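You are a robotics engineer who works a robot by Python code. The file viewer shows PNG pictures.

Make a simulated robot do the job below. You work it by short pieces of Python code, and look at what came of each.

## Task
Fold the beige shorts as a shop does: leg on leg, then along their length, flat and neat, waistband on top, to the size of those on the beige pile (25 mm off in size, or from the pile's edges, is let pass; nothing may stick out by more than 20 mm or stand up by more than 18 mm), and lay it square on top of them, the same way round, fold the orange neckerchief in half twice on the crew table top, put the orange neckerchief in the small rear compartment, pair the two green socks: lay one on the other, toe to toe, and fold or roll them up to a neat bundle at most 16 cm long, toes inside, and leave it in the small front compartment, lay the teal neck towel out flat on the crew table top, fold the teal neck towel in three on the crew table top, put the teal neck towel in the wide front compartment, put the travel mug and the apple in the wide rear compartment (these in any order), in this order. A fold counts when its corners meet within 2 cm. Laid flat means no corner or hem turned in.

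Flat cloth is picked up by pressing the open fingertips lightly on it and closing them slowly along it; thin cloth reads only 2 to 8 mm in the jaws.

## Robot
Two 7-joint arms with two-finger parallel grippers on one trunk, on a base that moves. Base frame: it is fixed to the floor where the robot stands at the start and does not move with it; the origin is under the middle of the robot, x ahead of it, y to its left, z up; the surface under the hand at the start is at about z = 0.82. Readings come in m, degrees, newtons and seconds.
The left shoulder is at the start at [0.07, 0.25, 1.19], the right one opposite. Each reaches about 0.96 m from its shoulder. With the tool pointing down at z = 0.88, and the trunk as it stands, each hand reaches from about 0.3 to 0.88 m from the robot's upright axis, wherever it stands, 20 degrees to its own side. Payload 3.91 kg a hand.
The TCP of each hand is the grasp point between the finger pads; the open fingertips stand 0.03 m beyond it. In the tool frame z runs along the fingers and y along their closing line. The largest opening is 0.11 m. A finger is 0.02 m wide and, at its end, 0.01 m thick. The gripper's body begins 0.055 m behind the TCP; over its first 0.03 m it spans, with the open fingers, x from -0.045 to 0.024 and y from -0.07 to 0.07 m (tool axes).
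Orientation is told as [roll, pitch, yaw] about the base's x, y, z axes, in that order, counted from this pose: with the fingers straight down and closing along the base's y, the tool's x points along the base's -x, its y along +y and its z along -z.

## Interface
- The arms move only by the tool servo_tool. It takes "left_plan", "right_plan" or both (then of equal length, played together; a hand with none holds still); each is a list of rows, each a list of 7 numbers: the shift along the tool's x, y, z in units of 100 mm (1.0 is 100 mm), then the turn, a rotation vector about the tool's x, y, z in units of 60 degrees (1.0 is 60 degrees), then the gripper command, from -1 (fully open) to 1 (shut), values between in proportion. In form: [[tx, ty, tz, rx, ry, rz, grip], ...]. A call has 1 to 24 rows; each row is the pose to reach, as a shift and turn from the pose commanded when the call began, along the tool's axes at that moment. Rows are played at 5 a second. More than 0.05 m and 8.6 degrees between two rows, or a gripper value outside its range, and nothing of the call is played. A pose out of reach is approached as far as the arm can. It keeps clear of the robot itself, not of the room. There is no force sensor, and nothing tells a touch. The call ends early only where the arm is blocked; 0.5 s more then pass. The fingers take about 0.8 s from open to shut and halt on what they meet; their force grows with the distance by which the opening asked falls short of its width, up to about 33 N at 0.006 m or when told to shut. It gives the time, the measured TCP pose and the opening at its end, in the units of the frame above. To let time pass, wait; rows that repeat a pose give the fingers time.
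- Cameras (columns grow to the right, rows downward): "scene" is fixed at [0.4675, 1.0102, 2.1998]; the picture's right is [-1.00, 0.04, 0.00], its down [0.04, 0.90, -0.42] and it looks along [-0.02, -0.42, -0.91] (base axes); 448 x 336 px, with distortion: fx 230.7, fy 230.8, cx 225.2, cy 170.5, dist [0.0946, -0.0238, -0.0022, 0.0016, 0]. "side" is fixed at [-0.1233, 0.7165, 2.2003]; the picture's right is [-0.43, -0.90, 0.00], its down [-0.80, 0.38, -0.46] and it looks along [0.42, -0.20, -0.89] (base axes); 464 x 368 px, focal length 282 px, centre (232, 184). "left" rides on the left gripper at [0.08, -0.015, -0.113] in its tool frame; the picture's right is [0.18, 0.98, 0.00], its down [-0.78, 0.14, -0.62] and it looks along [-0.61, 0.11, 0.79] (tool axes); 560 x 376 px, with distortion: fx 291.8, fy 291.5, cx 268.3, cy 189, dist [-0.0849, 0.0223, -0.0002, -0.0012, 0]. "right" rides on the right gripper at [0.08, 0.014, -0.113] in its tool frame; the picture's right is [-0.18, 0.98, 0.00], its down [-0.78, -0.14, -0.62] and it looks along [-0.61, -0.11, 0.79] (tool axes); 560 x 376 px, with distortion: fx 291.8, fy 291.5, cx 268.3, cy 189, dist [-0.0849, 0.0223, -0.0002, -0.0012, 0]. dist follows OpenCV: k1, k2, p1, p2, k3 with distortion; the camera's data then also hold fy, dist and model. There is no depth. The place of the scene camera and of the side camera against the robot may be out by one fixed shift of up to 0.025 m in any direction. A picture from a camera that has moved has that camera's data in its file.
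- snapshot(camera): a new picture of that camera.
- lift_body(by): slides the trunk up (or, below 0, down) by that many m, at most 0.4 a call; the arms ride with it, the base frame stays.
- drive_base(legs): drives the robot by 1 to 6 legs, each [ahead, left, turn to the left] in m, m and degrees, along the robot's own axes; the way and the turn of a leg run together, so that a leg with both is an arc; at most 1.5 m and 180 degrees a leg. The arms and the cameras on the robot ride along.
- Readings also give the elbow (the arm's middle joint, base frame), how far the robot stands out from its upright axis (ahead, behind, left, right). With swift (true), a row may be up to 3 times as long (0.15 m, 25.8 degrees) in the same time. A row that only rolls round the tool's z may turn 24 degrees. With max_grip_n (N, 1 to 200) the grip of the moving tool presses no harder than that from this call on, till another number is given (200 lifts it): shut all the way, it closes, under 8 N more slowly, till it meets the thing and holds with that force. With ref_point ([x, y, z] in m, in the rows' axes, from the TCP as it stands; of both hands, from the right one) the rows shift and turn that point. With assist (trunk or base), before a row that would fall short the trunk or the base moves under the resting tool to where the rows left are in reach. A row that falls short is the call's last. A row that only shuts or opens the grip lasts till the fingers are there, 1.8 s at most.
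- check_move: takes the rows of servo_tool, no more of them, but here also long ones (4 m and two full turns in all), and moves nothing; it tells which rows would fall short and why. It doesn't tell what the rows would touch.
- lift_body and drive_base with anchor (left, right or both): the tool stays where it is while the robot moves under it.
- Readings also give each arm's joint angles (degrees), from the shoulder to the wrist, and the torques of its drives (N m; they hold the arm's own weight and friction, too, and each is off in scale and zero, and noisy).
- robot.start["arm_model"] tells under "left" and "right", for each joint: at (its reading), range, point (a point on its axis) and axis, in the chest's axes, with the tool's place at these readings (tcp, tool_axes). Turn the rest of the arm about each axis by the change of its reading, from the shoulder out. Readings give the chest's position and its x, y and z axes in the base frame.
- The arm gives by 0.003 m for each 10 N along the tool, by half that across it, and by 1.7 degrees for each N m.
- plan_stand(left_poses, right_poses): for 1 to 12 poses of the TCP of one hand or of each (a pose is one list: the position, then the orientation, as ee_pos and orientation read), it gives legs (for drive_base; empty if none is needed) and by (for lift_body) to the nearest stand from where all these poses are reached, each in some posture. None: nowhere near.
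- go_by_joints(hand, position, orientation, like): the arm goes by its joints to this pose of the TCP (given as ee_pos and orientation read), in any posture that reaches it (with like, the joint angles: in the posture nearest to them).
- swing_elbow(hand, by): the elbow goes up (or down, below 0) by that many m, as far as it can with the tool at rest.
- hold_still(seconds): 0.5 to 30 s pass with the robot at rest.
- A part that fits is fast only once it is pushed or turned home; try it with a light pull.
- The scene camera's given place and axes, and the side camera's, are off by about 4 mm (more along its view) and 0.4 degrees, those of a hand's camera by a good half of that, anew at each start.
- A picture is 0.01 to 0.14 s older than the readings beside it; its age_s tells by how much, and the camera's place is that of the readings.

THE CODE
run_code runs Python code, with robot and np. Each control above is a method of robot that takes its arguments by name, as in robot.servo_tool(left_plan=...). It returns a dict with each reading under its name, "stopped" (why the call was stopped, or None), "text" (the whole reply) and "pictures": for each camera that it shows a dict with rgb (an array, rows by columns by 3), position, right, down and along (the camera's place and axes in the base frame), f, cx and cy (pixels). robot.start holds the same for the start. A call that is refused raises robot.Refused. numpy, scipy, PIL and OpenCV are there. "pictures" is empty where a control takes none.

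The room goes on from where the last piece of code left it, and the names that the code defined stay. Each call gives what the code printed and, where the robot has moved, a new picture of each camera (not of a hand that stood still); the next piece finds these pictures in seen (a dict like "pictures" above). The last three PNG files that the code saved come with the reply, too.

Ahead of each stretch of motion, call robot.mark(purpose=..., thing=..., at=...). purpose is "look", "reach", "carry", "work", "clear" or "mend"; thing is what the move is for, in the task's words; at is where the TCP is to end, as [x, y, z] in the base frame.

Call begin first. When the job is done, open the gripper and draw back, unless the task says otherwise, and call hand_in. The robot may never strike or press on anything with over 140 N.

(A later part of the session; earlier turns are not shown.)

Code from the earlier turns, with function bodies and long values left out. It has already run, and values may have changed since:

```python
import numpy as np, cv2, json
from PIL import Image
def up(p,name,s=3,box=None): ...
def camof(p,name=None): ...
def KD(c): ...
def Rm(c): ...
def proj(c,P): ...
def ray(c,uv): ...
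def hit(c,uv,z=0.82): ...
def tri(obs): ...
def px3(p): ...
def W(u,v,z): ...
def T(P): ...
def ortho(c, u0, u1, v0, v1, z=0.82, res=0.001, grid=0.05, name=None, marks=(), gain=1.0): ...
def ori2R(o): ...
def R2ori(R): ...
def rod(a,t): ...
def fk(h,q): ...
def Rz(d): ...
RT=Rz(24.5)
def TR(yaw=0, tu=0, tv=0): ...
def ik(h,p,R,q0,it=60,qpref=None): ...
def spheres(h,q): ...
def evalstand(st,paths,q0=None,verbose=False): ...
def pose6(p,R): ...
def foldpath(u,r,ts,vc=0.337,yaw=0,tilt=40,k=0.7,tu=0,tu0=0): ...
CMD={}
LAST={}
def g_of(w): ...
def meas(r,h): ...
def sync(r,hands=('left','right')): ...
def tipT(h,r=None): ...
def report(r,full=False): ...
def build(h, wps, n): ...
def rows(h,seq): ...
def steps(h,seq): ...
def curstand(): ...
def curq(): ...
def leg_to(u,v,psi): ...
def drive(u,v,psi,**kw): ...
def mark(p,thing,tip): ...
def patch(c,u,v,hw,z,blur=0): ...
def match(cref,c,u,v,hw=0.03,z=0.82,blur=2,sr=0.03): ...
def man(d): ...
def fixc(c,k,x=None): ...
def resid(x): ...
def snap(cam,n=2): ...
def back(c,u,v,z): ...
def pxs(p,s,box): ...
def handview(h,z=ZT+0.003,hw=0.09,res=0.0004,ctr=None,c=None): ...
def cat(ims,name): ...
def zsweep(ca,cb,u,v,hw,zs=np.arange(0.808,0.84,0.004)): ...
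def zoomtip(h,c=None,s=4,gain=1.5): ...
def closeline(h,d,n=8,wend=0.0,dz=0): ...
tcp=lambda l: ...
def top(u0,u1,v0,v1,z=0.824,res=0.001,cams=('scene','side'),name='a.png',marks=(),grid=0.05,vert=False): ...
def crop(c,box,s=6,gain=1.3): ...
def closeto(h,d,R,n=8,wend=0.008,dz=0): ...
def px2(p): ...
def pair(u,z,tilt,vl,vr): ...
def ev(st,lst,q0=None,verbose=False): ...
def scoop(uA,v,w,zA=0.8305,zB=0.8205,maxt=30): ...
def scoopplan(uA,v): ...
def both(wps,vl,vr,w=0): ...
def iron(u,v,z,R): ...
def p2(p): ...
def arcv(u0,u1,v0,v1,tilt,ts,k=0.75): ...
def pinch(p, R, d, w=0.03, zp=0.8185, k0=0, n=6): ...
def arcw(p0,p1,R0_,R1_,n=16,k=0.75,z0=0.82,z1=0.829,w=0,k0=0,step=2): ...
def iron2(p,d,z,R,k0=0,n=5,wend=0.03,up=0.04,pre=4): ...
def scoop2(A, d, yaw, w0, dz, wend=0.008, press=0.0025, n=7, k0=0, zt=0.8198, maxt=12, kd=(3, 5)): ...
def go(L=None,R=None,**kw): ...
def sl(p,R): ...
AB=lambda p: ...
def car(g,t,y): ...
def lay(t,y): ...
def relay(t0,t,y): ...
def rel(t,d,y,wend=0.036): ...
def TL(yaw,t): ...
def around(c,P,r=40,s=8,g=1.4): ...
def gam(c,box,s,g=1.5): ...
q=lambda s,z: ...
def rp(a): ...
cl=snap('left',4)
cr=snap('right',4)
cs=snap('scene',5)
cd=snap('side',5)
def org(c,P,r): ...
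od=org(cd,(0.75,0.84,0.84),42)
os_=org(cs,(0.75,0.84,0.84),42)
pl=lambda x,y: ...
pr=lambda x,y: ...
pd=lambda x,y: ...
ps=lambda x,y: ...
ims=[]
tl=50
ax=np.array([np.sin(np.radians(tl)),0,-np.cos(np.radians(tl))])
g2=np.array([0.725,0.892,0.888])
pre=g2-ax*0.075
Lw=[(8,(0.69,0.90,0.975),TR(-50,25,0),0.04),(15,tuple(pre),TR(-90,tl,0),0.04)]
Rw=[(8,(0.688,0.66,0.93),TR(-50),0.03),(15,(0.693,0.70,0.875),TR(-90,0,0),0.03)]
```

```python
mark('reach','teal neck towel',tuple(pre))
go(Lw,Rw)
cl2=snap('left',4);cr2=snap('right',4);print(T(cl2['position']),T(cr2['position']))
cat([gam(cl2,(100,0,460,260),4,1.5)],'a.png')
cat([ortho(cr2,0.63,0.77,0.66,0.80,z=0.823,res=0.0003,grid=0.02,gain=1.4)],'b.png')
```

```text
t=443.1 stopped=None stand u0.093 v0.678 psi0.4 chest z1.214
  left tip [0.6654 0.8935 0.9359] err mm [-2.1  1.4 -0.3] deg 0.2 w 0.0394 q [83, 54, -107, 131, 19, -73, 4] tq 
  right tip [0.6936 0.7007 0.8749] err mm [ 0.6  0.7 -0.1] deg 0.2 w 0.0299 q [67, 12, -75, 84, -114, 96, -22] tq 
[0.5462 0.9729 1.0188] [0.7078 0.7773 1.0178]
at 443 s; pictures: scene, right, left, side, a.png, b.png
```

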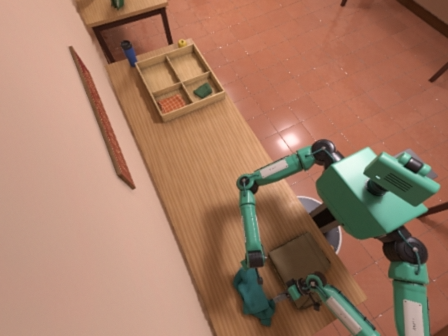

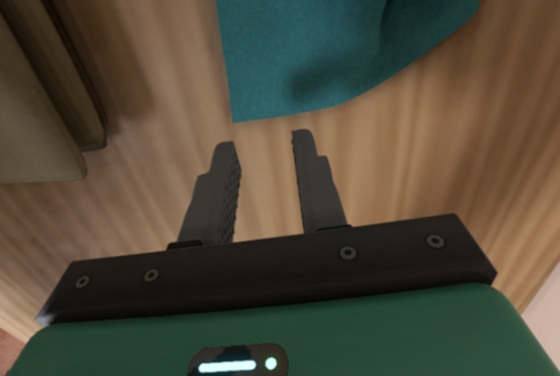

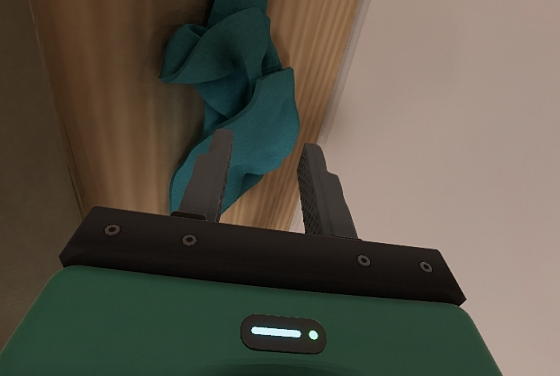

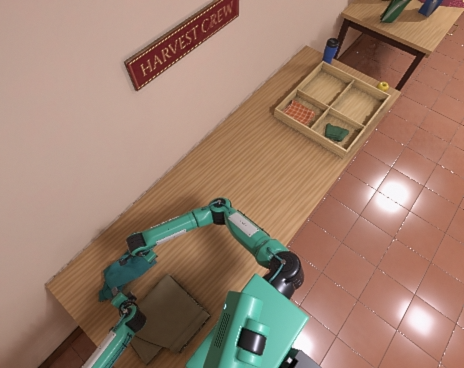

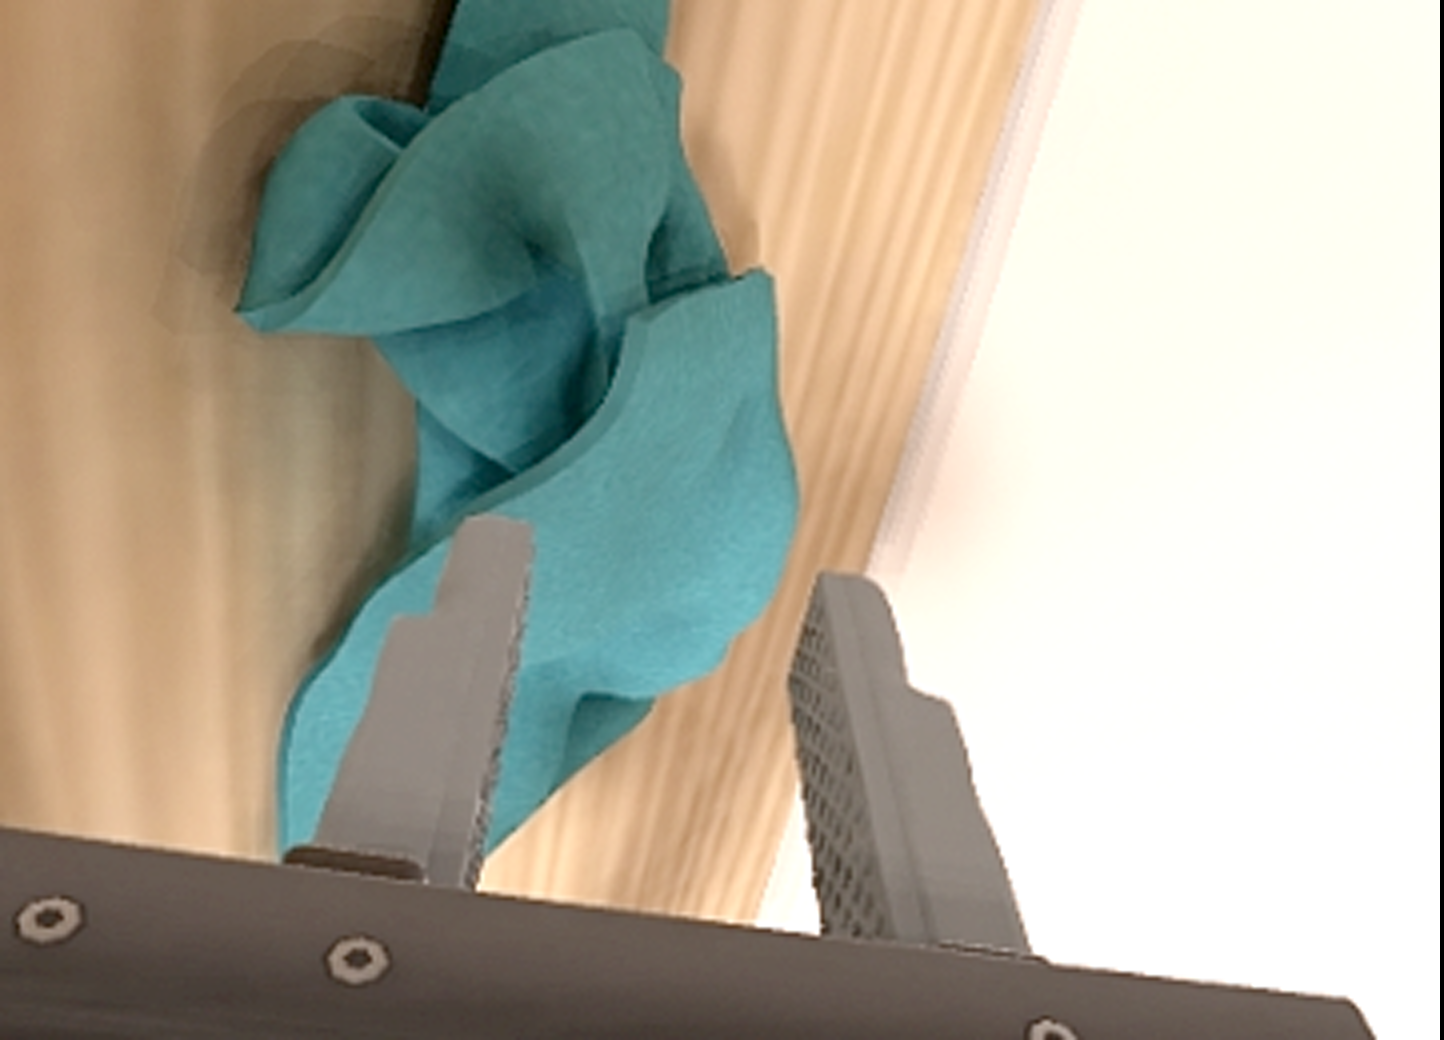

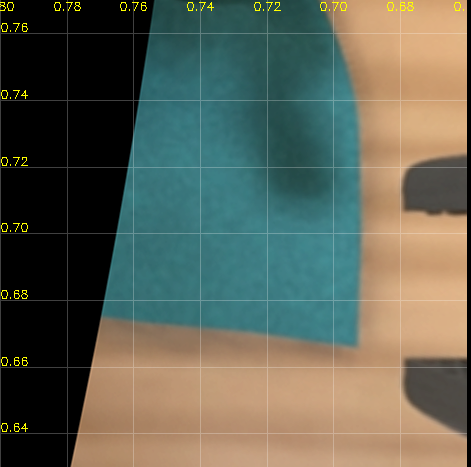

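```python
p2=lambda x,y:np.array([100+(x+0.5)/4-0.5,(y+0.5)/4-0.5])
for nm,obs in (('C2',[(cl,pl(1143,365)),(cl2,p2(640,320))]),('tipnear',[(cl,pl(1130,32)),(cl2,p2(238,315))]),('bump',[(cl,pl(1240,320)),(cl2,p2(560,215))]),('V',[(cl,pl(955,245)),(cl2,p2(515,468))])):
    P,e=tri(obs);print(nm,T(P).round(4),np.round(e,4))
E2=np.array([p2(*q) for q in [(640,320),(632,370),(615,410),(580,455),(530,485),(480,515),(420,565)]])
E2=np.vstack([np.linspace(E2[i],E2[i+1],12) for i in range(len(E2)-1)])
for q in [(1143,365),(1090,342),(1040,318),(1000,292),(950,252),(890,205),(820,172),(750,130)]:
    rs=[tri([(cl,pl(*q)),(cl2,e)]) for e in E2];P,e=min(rs,key=lambda r:r[1][0]);print(q,T(P).round(4),round(e[0],4))
E3=np.array([p2(*q) for q in [(640,320),(700,292),(770,272)]]);E3=np.vstack([np.linspace(E3[i],E3[i+1],30) for i in range(2)])
for q in [(1135,420),(1120,480),(1100,550),(1070,620)]:
    rs=[tri([(cl,pl(*q)),(cl2,e)]) for e in E3];P,e=min(rs,key=lambda r:r[1][0]);print('long',q,T(P).round(4),round(e[0],4))
```

```text
C2 [0.7122 0.9081 0.8863] [0.0012 0.0012]
tipnear [0.6672 0.897  0.8299] [0.0019 0.0019]
bump [0.7044 0.9237 0.8719] [0.0022 0.0022]
V [0.7033 0.873  0.8678] [0.0009 0.0009]
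(1143, 365) [0.7122 0.9081 0.8863] 0.0012
(1090, 342) [0.7105 0.8993 0.887 ] 0.0002
(1040, 318) [0.7086 0.8904 0.8859] 0.0
(1000, 292) [0.7065 0.883  0.8827] 0.0
(950, 252) [0.7035 0.8733 0.8749] 0.0001
(890, 205) [0.7003 0.8611 0.8629] 0.0002
(820, 172) [0.6998 0.8471 0.851 ] 0.0003
(750, 130) [0.6988 0.8353 0.8429] 0.004
long (1135, 420) [0.7223 0.9098 0.8867] 0.0001
long (1120, 480) [0.7345 0.9096 0.8839] 0.0001
long (1100, 550) [0.7498 0.9089 0.8803] 0.0001
long (1070, 620) [0.7683 0.9064 0.8736] 0.0001
at 443 s; pictures: none, as the robot has not moved
```

```python
RL=TR(-90,55,0)
Lw=[(4,(0.711,0.890,0.891),TR(-90,48,0),0.032),(8,(0.738,0.890,0.8855),RL,0.03),(9,None,None,0.03),(14,(0.734,0.890,0.882),RL,0),(15,None,None,0)]
Rw=pinch((0.693,0.710),TR(-90),(0.015,0),w=0.03,zp=0.8192,k0=3)
go(Lw,Rw,dry=True)
mark('reach','teal neck towel',(0.734,0.89,0.882))
go(Lw,Rw)
cat([gam(snap('left'),(150,0,400,220),3,1.5),gam(snap('right'),(150,0,400,220),3,1.5)],'a.png')
```

```text
steps {'left': [0.019, 2.406], 'right': [0.01, 0.0]} n 15
model err,arm gap,chest gap,margin [0.0, 0.026, 0.23, 17.0]
every row is in reach
t=446.4 stopped=None stand u0.093 v0.678 psi0.4 chest z1.210
  left tip [0.731  0.8909 0.8838] err mm [-3.   1.   1.8] deg 0.3 w 0.0047 q [77, 49, -108, 117, 9, -65, 8] tq 
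  right tip [0.7072 0.7128 0.8234] err mm [-0.8  2.8  4.2] deg 0.2 w 0.0002 q [65, 9, -78, 76, -116, 91, -26] tq
at 446 s; pictures: scene, right, left, side, a.png
```

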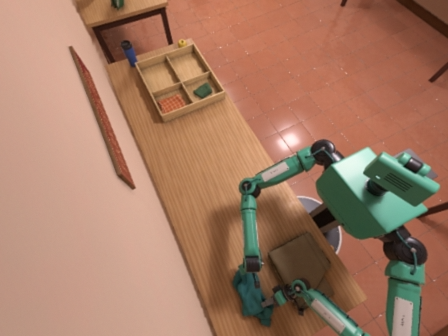

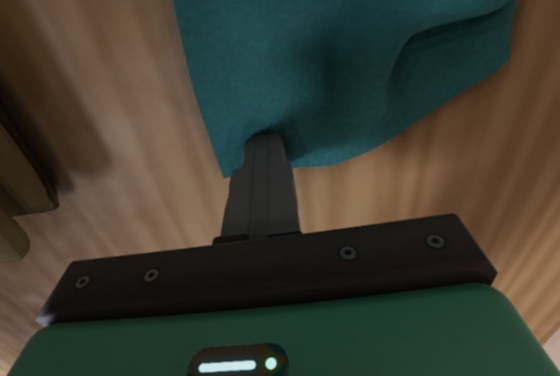

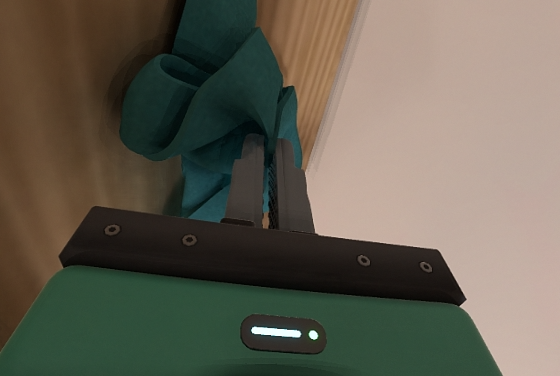

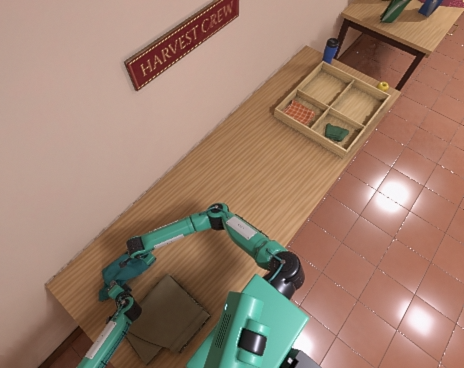

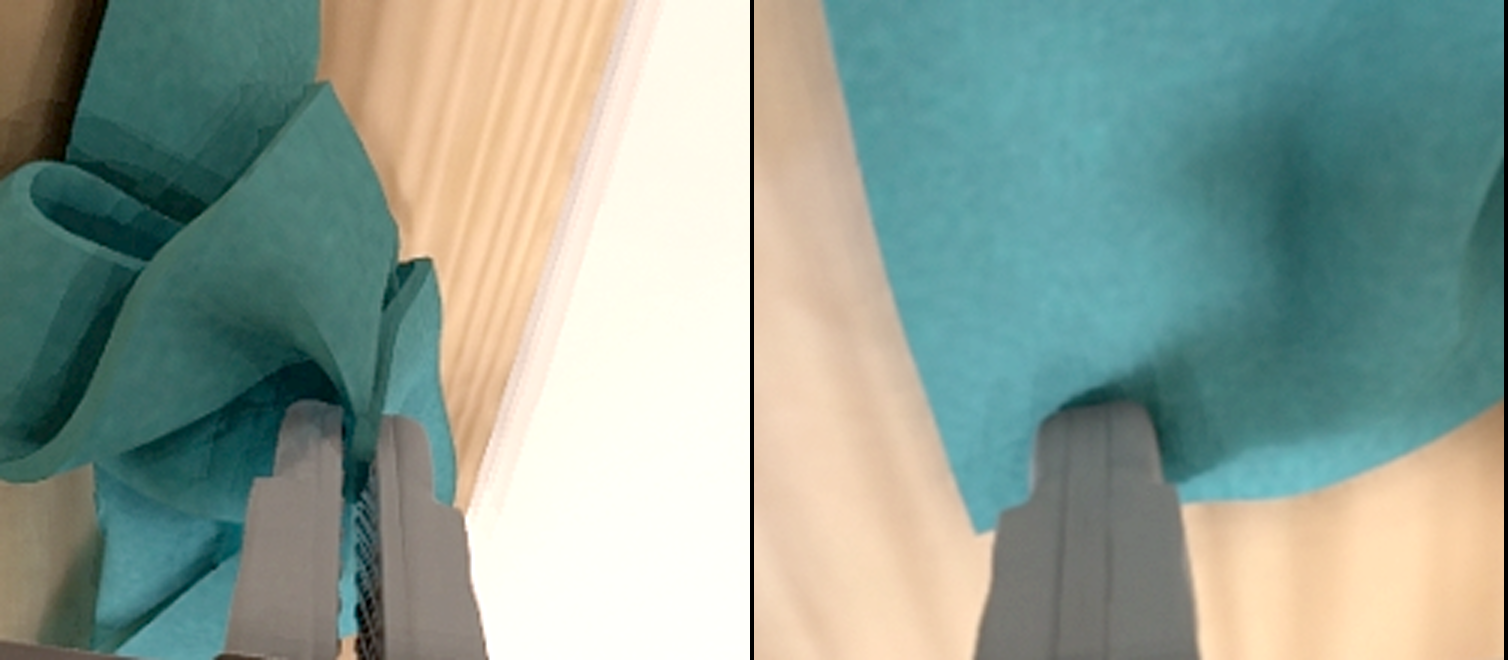

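```python
Lw=[(4,(0.736,0.889,0.890),RL,0.024),(8,(0.728,0.889,0.898),RL,0.026),(9,None,None,None)]
Rw=[(3,(0.704,0.710,0.838),TR(-90),0.0),(9,(0.682,0.711,0.85),TR(-90,4,0),0.05)]
mark('mend','teal neck towel',(0.728,0.889,0.898))
go(Lw,Rw)
cl3=snap('left',3);cr3=snap('right',3)
cat([gam(cl3,(170,20,370,200),5,1.5),ortho(cr3,0.63,0.77,0.66,0.80,z=0.8235,res=0.0003,grid=0.02,gain=1.4)],'a.png')
```

```text
t=448.7 stopped=None stand u0.093 v0.678 psi0.4 chest z1.211
  left tip [0.7278 0.8912 0.8998] err mm [-0.3  2.4  1.8] deg 0.3 w 0.0259 q [79, 50, -107, 120, 11, -66, 7] tq 
  right tip [0.6811 0.7116 0.851 ] err mm [-1.   0.6  1. ] deg 0.3 w 0.0501 q [66, 12, -78, 87, -118, 93, -18] tq
at 449 s; pictures: scene, right, left, side, a.png
```

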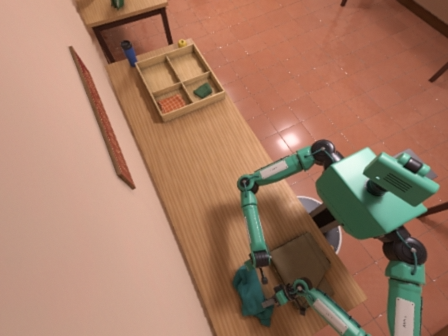

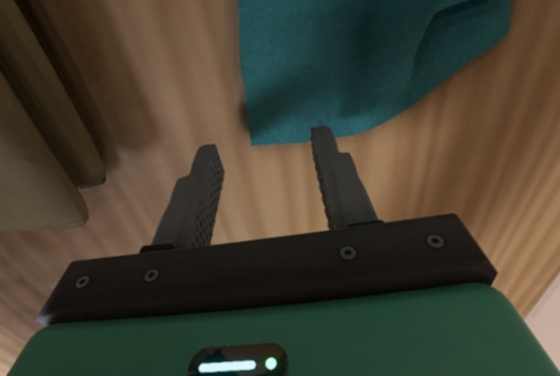

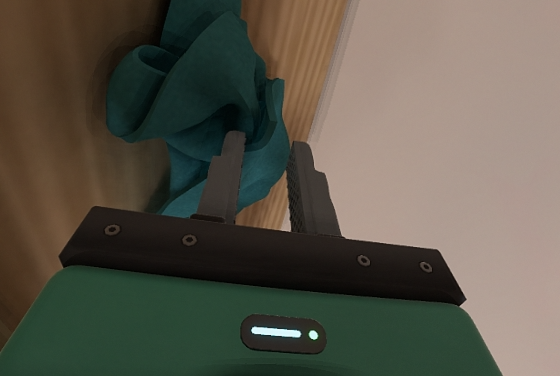

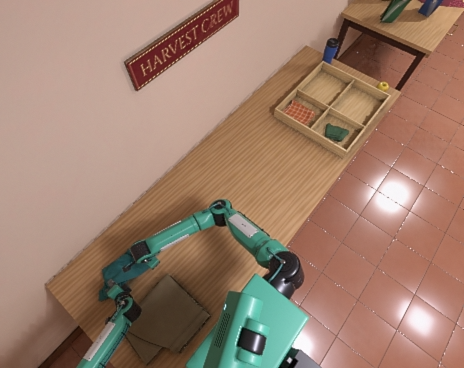

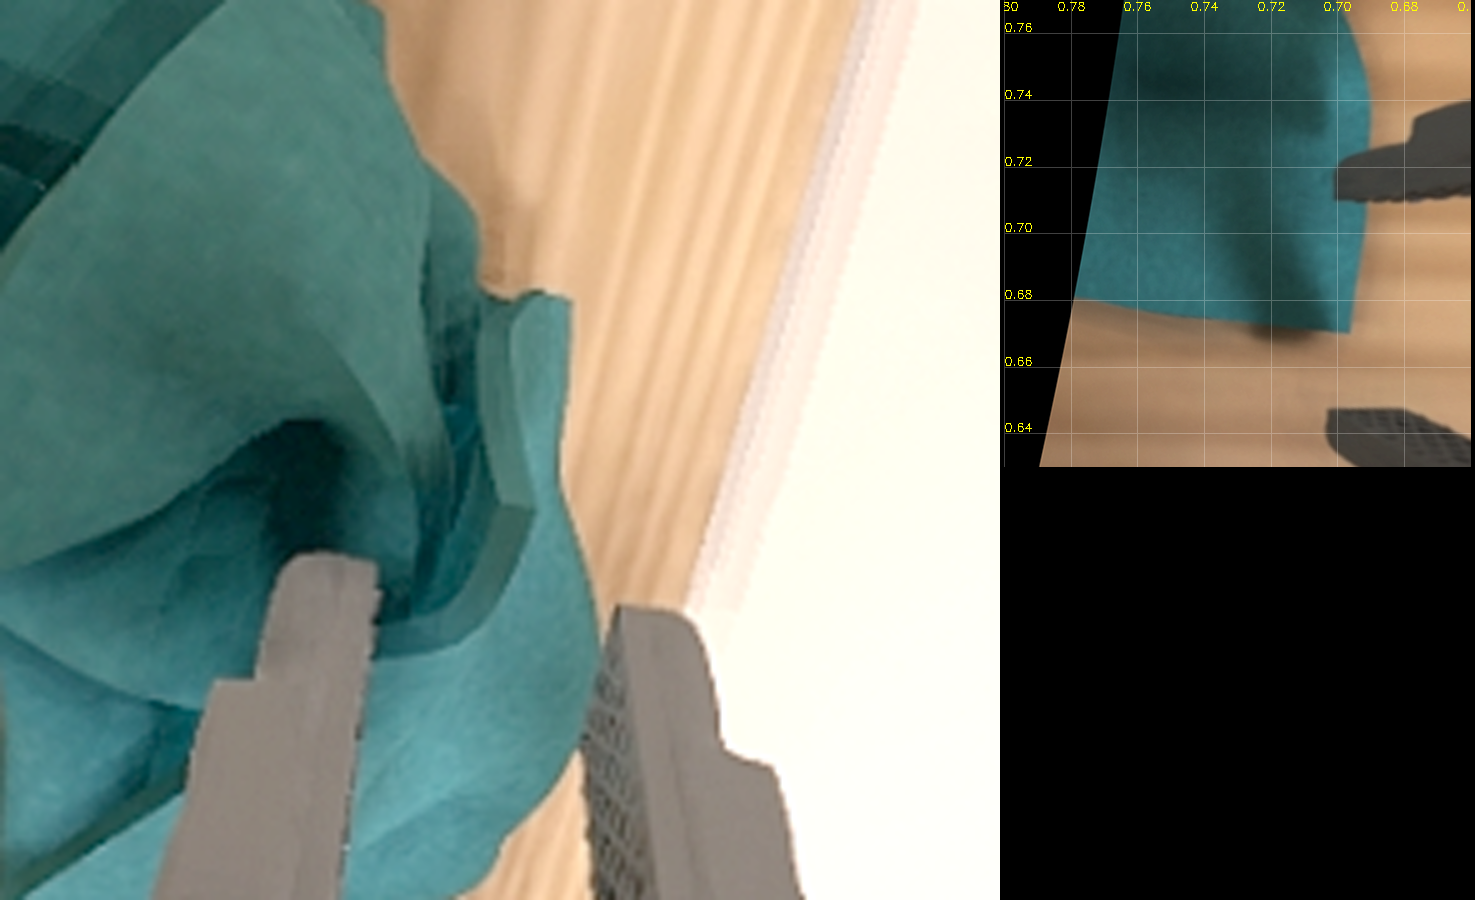

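```python
p3=lambda x,y:np.array([170+(x+0.5)/5-0.5,20+(y+0.5)/5-0.5])
tp=tipT('left',LAST);Rt=RT.T@RL
def atv(c,uv,v):
    d=RT.T@ray(c,uv)[0];o=T(c['position']);return o+d*(v-o[1])/d[1]
for nm,q,v in(('corner',(518,508),0.908),('corner',(518,508),0.902),('edge',(480,590),0.893),('edge',(440,640),0.882),('long',(495,400),0.908),('ridge',(445,470),0.905),('ridge',(412,570),0.89)):
    P=atv(cl3,p3(*q),v);print(nm,P.round(4),'tool',(Rt.T@(P-tp)).round(4))
```

```text
corner [0.7218 0.908  0.9019] tool [ 0.0168 -0.0017 -0.0061]
corner [0.7331 0.902  0.8955] tool [ 0.0108 -0.0005  0.0069]
edge [0.7286 0.893  0.8954] tool [ 0.0018 -0.0032  0.0032]
edge [0.732  0.882  0.8892] tool [-0.0092 -0.0062  0.0096]
long [0.7436 0.908  0.8836] tool [ 0.0168 -0.0042  0.0222]
ridge [0.7282 0.905  0.8883] tool [ 0.0138 -0.0092  0.007 ]
ridge [0.7305 0.89   0.8846] tool [-0.0012 -0.0109  0.011 ]
at 449 s; pictures: none, as the robot has not moved
```

```python
b=np.array([0.728,0.889,0.898]);ty,tz=Rt[:,1],Rt[:,2]
tq=lambda y,z:tuple(b+ty*y+tz*z+[0,0.001,0])
Lw=[(3,tq(0.002,0.009),RL,0.026),(6,tq(0.010,0.015),RL,0.026),(10,tq(0.013,0.025),RL,0.026),(11,None,None,None)]
Rw=scoop2((0.703,0.7125),(-1,0),-90,0.05,0.004,wend=0.008,press=0.003,n=8)
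go(Lw,Rw,dry=True)
mark('reach','teal neck towel',(0.70,0.7125,0.821))
go(Lw,Rw)
cl3=snap('left',3);cr3=snap('right',3)
cat([gam(cl3,(170,20,370,200),4,1.5),gam(cr3,(170,20,370,200),4,1.5)],'a.png')
```

```text
steps {'left': [0.004, 0.0], 'right': [0.009, 2.304]} n 15
model err,arm gap,chest gap,margin [0.0, 0.019, 0.264, 23.0]
every row is in reach
t=456.5 stopped=None stand u0.093 v0.678 psi0.4 chest z1.213
  left tip [0.7542 0.8906 0.8957] err mm [-1.8  0.8  1.4] deg 0.3 w 0.0259 q [78, 48, -107, 114, 12, -63, 6] tq 
  right tip [0.6979 0.7134 0.8229] err mm [-1.1  1.   3. ] deg 0.2 w 0.0073 q [63, 12, -81, 87, -128, 88, -17] tq
at 457 s; pictures: scene, right, left, side, a.png
```

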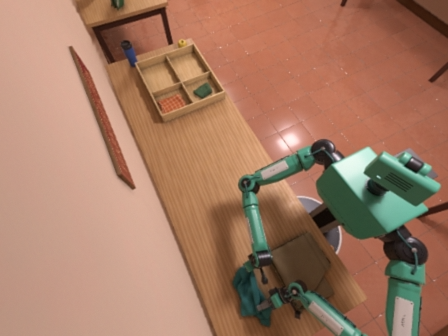

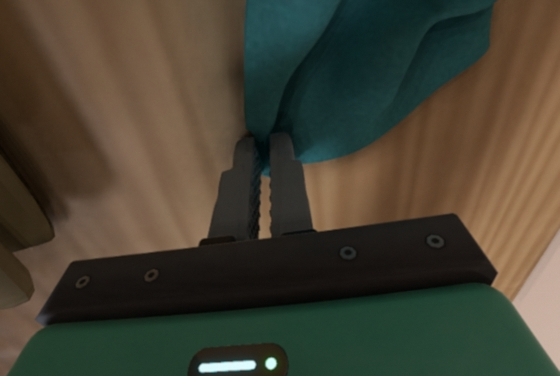

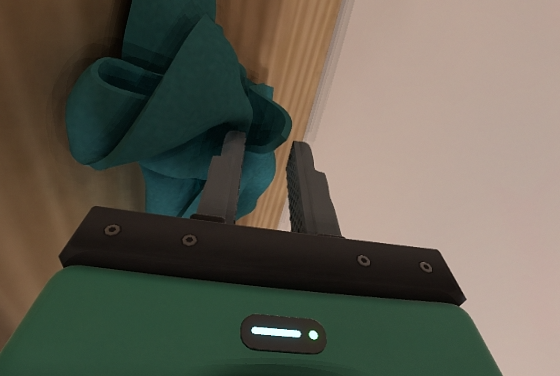

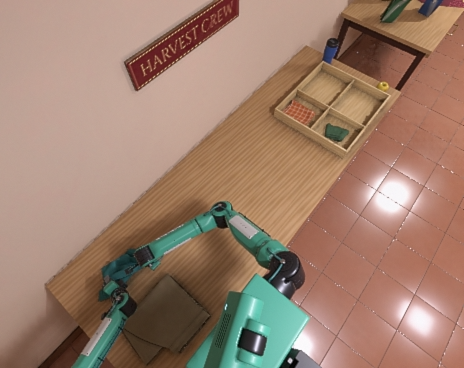

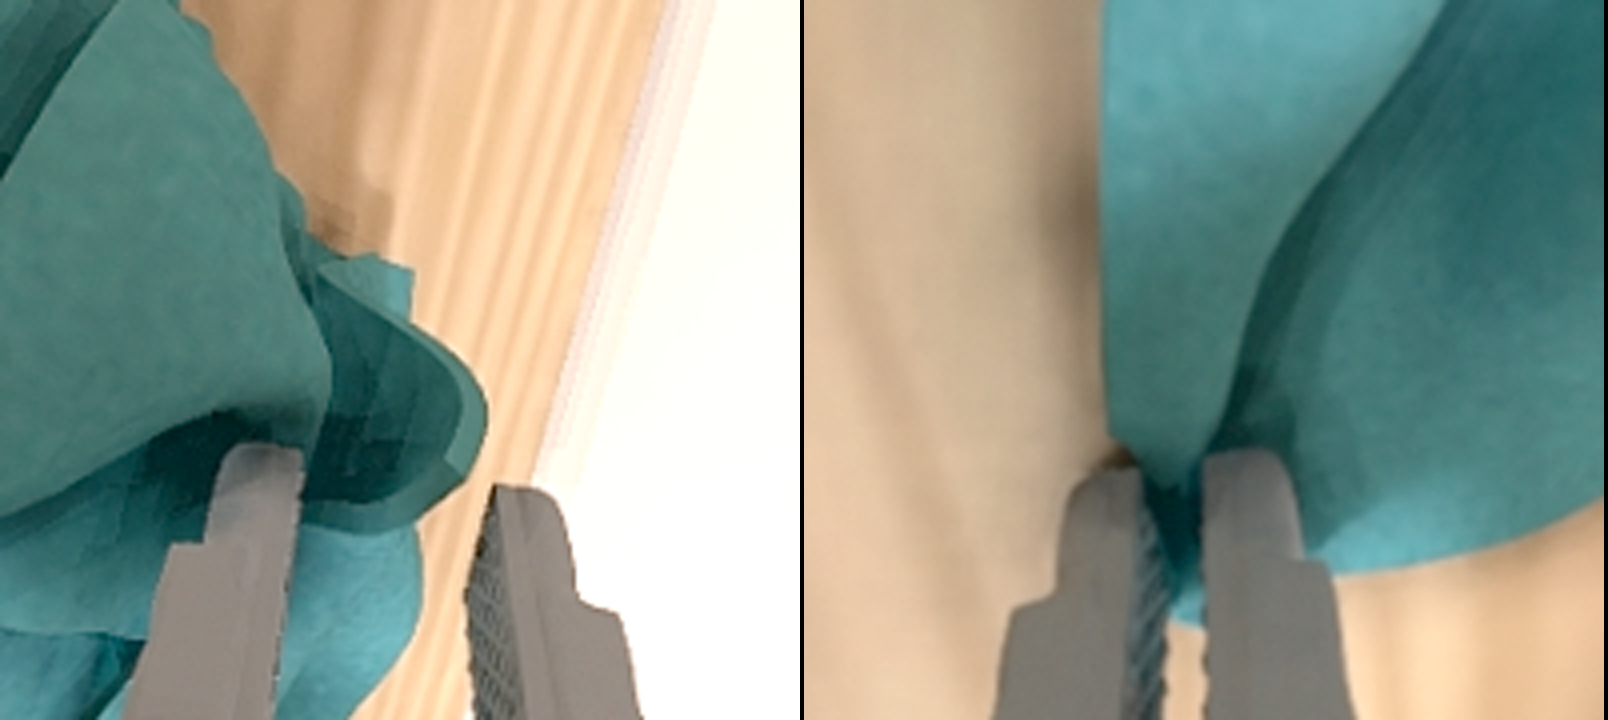

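```python
p4=lambda x,y:np.array([170+(x+0.5)/4-0.5,20+(y+0.5)/4-0.5])
tp=tipT('left',LAST)
for nm,q,vs in(('corner',(458,472),(0.91,0.903,0.896)),('top',(475,410),(0.91,0.903)),('long',(400,325),(0.91,0.903)),('edge',(370,515),(0.895,0.885)),('ridge',(330,380),(0.905,))):
  for v in vs:
    P=atv(cl3,p4(*q),v);print(nm,P.round(4),'tool',(Rt.T@(P-tp)).round(4))
cat([around(snap(k,5),(0.75,0.88,0.88),r=25,s=14) for k in('scene','side')],'a.png')
```

```text
corner [0.7339 0.91   0.9144] tool [ 0.0194  0.0036 -0.0273]
corner [0.7461 0.903  0.9083] tool [ 0.0124  0.0057 -0.0139]
corner [0.7583 0.896  0.9023] tool [ 0.0054  0.0077 -0.0004]
top [0.7495 0.91   0.9069] tool [ 0.0194  0.0065 -0.0102]
top [0.7635 0.903  0.9   ] tool [0.0124 0.0088 0.0052]
long [0.7634 0.91   0.8856] tool [ 0.0194 -0.003   0.0134]
long [0.779  0.903  0.8762] tool [ 0.0124 -0.0018  0.0315]
edge [0.7403 0.895  0.9004] tool [ 0.0044 -0.0042 -0.0141]
edge [0.755  0.885  0.8916] tool [-0.0056 -0.0029  0.0031]
ridge [0.7495 0.905  0.8848] tool [ 0.0144 -0.0116  0.0024]
at 457 s; pictures: a.png
```

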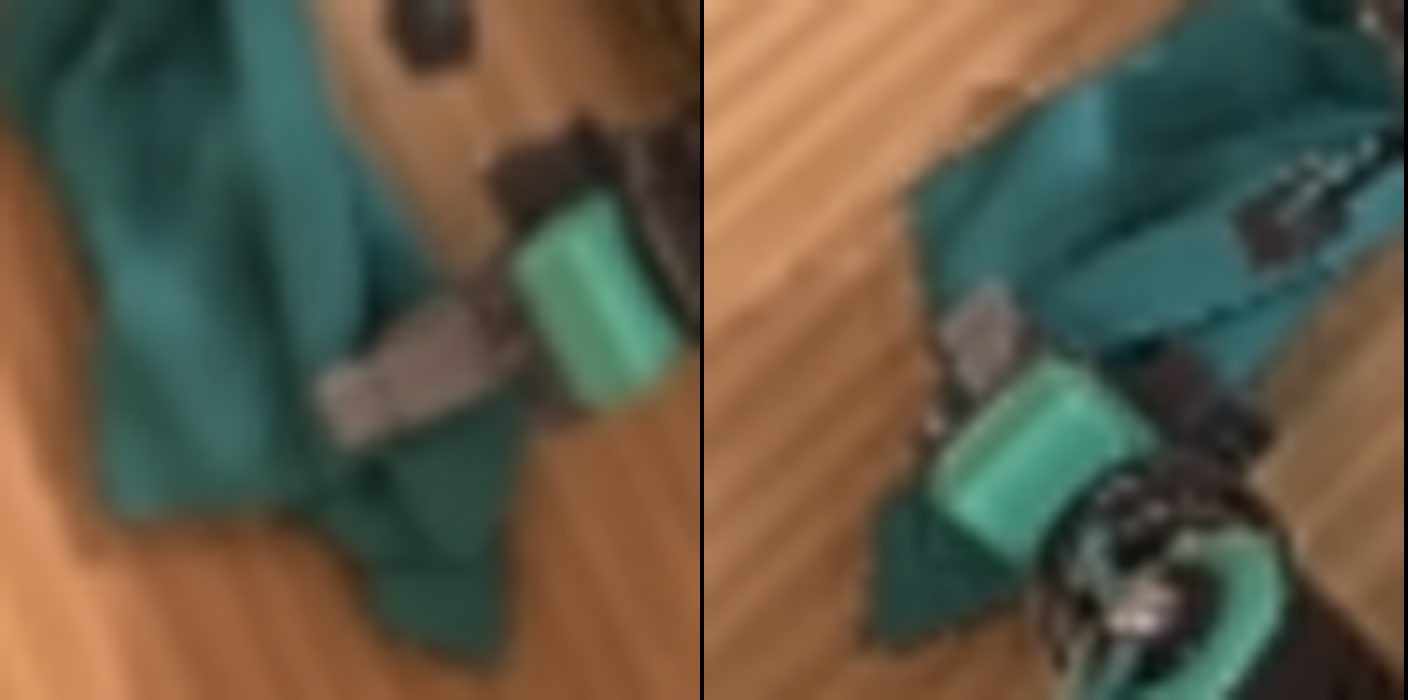

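```python
b=np.array([0.756,0.891,0.8945])
Lw=[(5,tuple(b+ty*0.007+tz*0.001),RL,0),(7,None,None,0),(12,(0.745,0.893,0.945),RL,0)]
Rw=[(7,None,None,0),(12,(0.703,0.705,0.865),TR(-90,18,4),0)]
go(Lw,Rw,dry=True)
mark('reach','teal neck towel',(0.745,0.893,0.945))
go(Lw,Rw)
cl3=snap('left',3);cr3=snap('right',3)
cat([gam(cl3,(170,20,370,200),4,1.5),gam(cr3,(170,20,370,200),4,1.5)],'a.png')
```

```text
steps {'left': [0.013, 0.0], 'right': [0.012, 1.937]} n 12
model err,arm gap,chest gap,margin [0.0, 0.023, 0.267, 26.0]
every row is in reach
t=459.7 stopped=None stand u0.093 v0.678 psi0.4 chest z1.208
  left tip [0.7443 0.8918 0.9456] err mm [-0.6 -1.1  0.7] deg 0.3 w 0.0024 q [84, 50, -106, 120, 18, -66, 3] tq 
  right tip [0.704 0.706 0.867] err mm [1.1 0.9 2. ] deg 0.3 w 0.003 q [65, 16, -79, 95, -130, 87, -14] tq
at 460 s; pictures: scene, right, left, side, a.png
```

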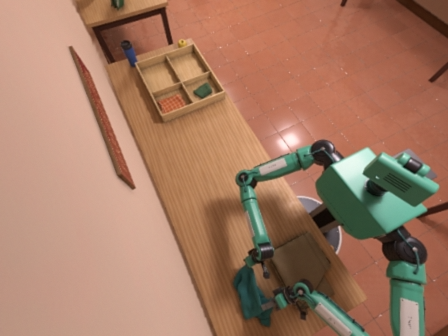

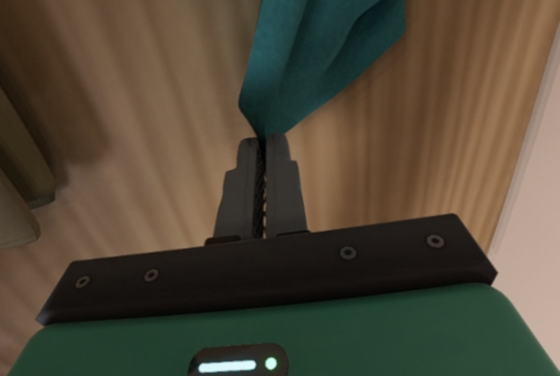

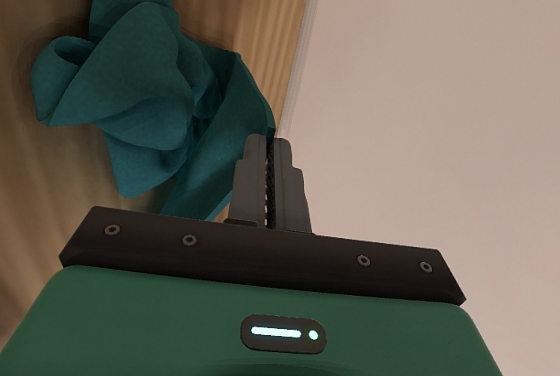

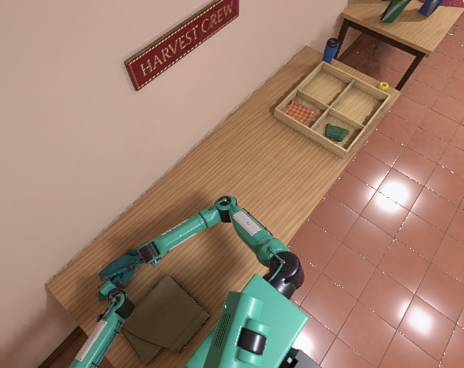

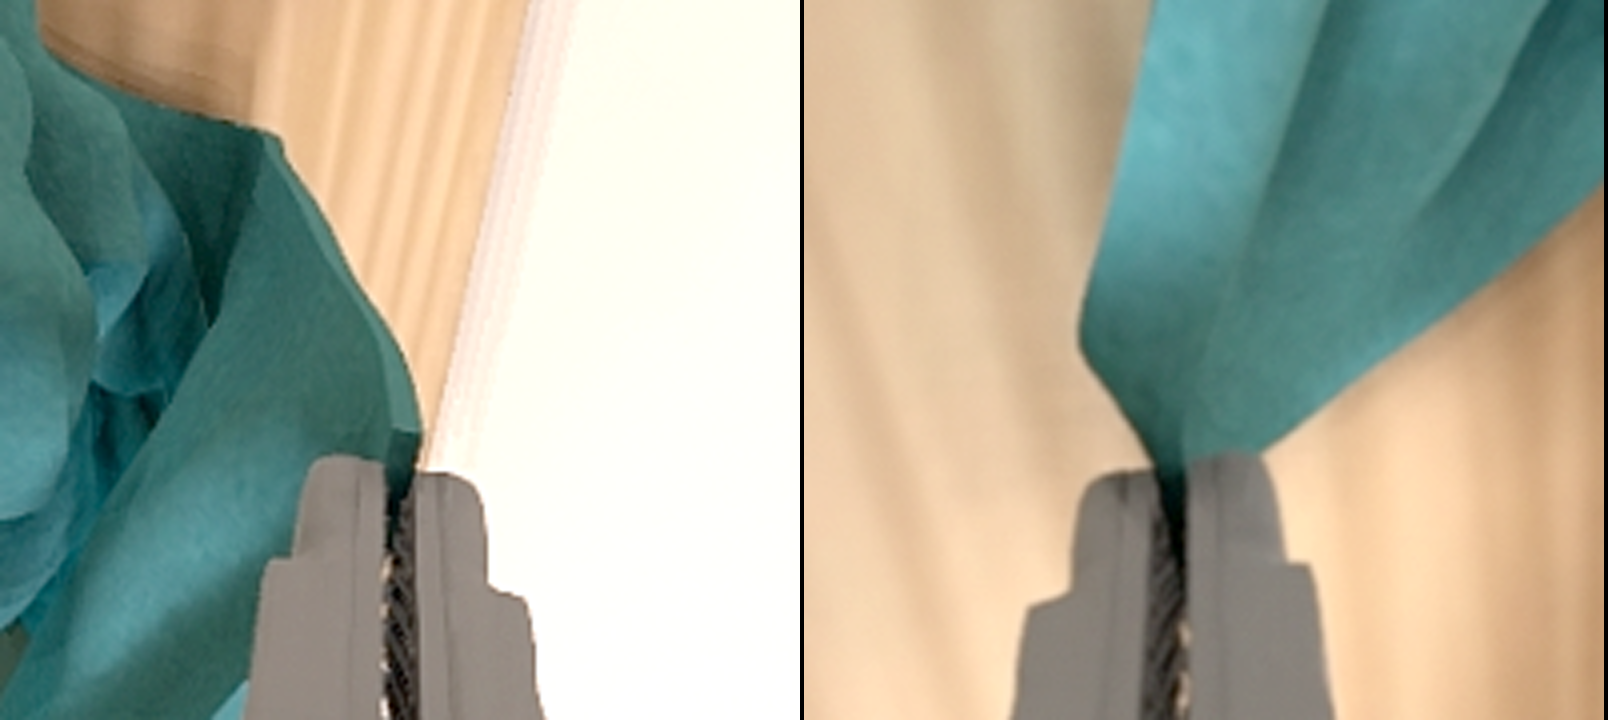

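```python
Lw=[(6,(0.745,0.885,1.02),TR(-90,50,0),0),(16,(0.75,0.83,1.22),TR(-90,50,0),0),(24,(0.745,0.78,1.38),TR(-90,55,0),0)]
Rw=[(6,(0.725,0.695,0.995),TR(-90,36,4),0),(16,(0.75,0.633,1.22),TR(-90,50,3),0),(24,(0.745,0.582,1.38),TR(-90,55,3),0)]
go(Lw,Rw,dry=True)
```

```text
steps {'left': [0.025, 1.14], 'right': [0.025, 3.619]} n 24
model err,arm gap,chest gap,margin [0.0, 0.042, 0.261, 13.0]
every row is in reach
at 460 s; pictures: scene, side
```

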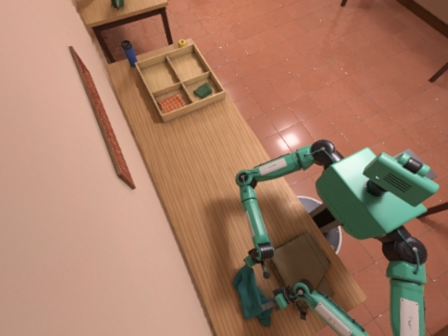

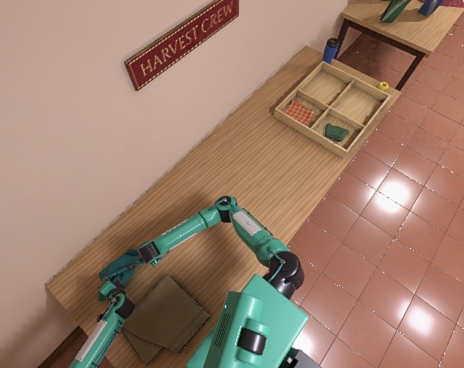

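```python
mark('carry','teal neck towel',(0.745,0.78,1.38))
go(Lw,Rw)
cs=snap('scene',3);cd=snap('side',3)
cat([around(c,(0.745,0.68,1.1),r=70,s=5) for c in(cs,cd)],'a.png')
```

```text
t=465.7 stopped=None stand u0.093 v0.678 psi0.4 chest z1.214
  left tip [0.7422 0.7816 1.3819] err mm [-2.7  1.8  2. ] deg 0.4 w 0.0024 q [123, 32, -84, 103, 70, -87, -20] tq 
  right tip [0.7448 0.5835 1.3821] err mm [-0.1  1.4  2.2] deg 0.5 w 0.003 q [103, 27, -59, 103, -124, 103, -27] tq
at 467 s; pictures: scene, right, left, side, a.png
```

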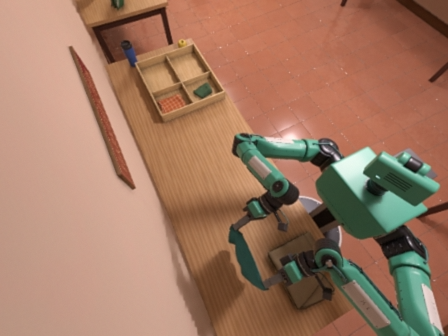

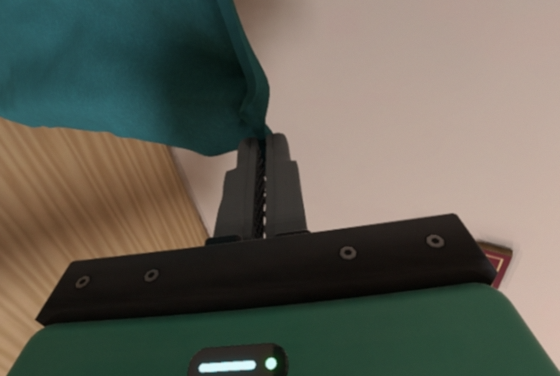

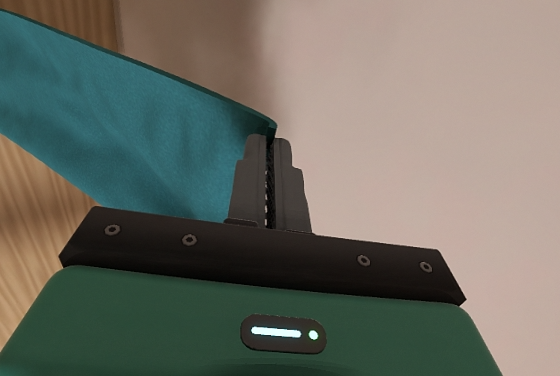

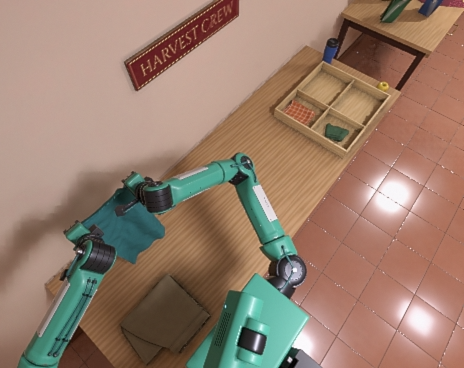

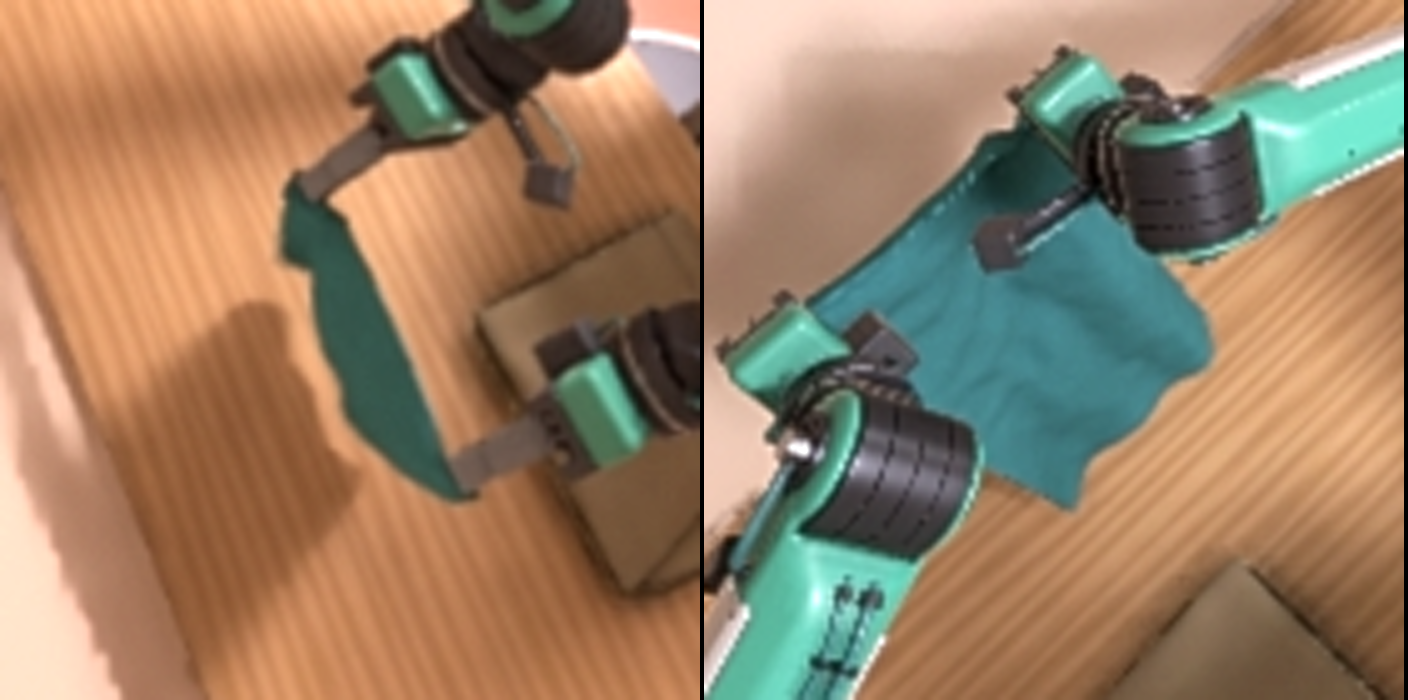

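```python
od=org(cd,(0.745,0.68,1.1),70)
def atu(c,uv,u):
    d=RT.T@ray(c,uv)[0];o=T(c['position']);return o+d*(u-o[0])/d[0]
for q in[(1072,510),(1085,465),(1140,425),(1170,385),(1212,355)]:
    print(q,[atu(cd,od+(np.array([q[0]-704,q[1]])+0.5)/5-0.5,u).round(3) for u in(0.745,0.765,0.785)])
print(T(cd['position']))
```

```text
(1072, 510) [array([0.745, 0.77 , 0.835]), array([0.765, 0.773, 0.785]), array([0.785, 0.775, 0.735])]
(1085, 465) [array([0.745, 0.732, 0.891]), array([0.765, 0.733, 0.843]), array([0.785, 0.734, 0.795])]
(1140, 425) [array([0.745, 0.673, 0.864]), array([0.765, 0.672, 0.815]), array([0.785, 0.671, 0.766])]
(1170, 385) [array([0.745, 0.628, 0.881]), array([0.765, 0.625, 0.833]), array([0.785, 0.623, 0.784])]
(1212, 355) [array([0.745, 0.579, 0.858]), array([0.765, 0.575, 0.809]), array([0.785, 0.57 , 0.76 ])]
[0.1948 0.6945 2.2069]
at 467 s; pictures: none, as the robot has not moved
```

```python
def pth(vc,pts,hs=0.102): return {'left':tcp([(W(u,vc+hs,z),TR(-90,t,0)) for u,z,t in pts]),'right':tcp([(W(u,vc-hs,z),TR(-90,t,3)) for u,z,t in pts])}
pts=[(0.60,1.38,55),(0.72,1.42,62),(0.86,1.41,70),(0.80,1.35,66),(0.68,1.25,58),(0.55,1.12,50),(0.44,0.99,42),(0.36,0.89,34),(0.32,0.84,25),(0.31,0.825,8)]
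for u0 in(-0.04,-0.07,-0.10):
    print(u0,evalstand((u0,0.10,0,1.214),pth(0.10,pts),curq()))
evalstand((-0.07,0.10,0,1.214),pth(0.10,pts),curq(),verbose=True)
```

```text
-0.04 (np.float64(0.0011), np.float64(0.052), np.float64(0.075), np.float64(2.0))
-0.07 (np.float64(0.0), np.float64(0.052), np.float64(0.105), np.float64(5.0))
-0.1 (np.float64(0.0), np.float64(0.052), np.float64(0.135), np.float64(9.0))
0 left [121.  31. -86.  98.  69. -85. -22.] 0.0
0 right [ 102.   27.  -60.   99. -125.   99.  -30.] 0.0
1 left [118.  23. -87.  76.  62. -73. -33.] 0.0
1 right [ 103.   20.  -62.   77. -133.   84.  -42.] 0.0
2 left [112.  10. -88.  46.  56. -54. -44.] 0.0
2 right [ 102.    9.  -64.   46. -140.   59.  -52.] 0.0
3 left [110.  20. -90.  68.  53. -62. -32.] 0.0
3 right [  97.   18.  -65.   69. -141.   70.  -42.] 0.0
4 left [108.  30. -92.  97.  52. -74. -17.] 0.0
4 right [  89.   28.  -66.   98. -139.   85.  -29.] 0.0
5 left [102.  36. -96. 121.  49. -83.  -1.] 0.0
5 right [  78.   35.  -69.  122. -141.   95.  -15.] 0.0
6 left [  92.   35. -104.  134.   41.  -89.   14.] 0.0
6 right [  66.   37.  -77.  135. -148.   99.   -4.] 0.0
7 left [  81.   32. -111.  138.   33.  -91.   22.] 0.0
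7 right [  55.   38.  -86.  139. -156.   98.    2.] 0.0
8 left [  76.   32. -113.  136.   36.  -88.   23.] 0.0
8 right [  50.   38.  -88.  137. -153.   96.    3.] 0.0
9 left [  77.   34. -110.  130.   56.  -79.   13.] 0.0
9 right [  51.   38.  -83.  131. -132.   93.   -2.] 0.0
at 467 s; pictures: none, as the robot has not moved
```

```python
mark('carry','teal neck towel',(0.57,0.20,1.38))
drive(-0.09,0.10,0)
vc=curstand()[1];print(curstand())
hs=0.102
def two(pts,w=0): return [(k,(u,vc+hs,z),TR(-90,t,0),w) for k,u,z,t in pts],[(k,(u,vc-hs,z),TR(-90,t,3),w) for k,u,z,t in pts]
CMD['left'][2]=0;CMD['right'][2]=0
Lw,Rw=two([(5,0.64,1.42,60),(16,0.85,1.42,70),(18,0.85,1.415,70)])
go(Lw,Rw,dry=True)
```

```text
t=471.4 stopped=None stand u-0.093 v0.095 psi-0.8 chest z1.213
  left tip [0.5585 0.1884 1.3814] err mm [0. 0. 0.] deg 0.0 w 0.0024 q [123, 32, -84, 103, 70, -87, -20] tq 
  right tip [ 0.5562 -0.0091  1.3814] err mm [0. 0. 0.] deg 0.0 w 0.003 q [103, 27, -59, 103, -124, 103, -27] tq 
(np.float64(-0.09283892581410423), np.float64(0.09505863376718209), -0.8000000000000007, 1.2131)
steps {'left': [0.025, 1.25], 'right': [0.025, 1.25]} n 18
model err,arm gap,chest gap,margin [0.0, 0.049, 0.265, 15.0]
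every row is in reach
at 472 s; pictures: scene, right, left, side
```

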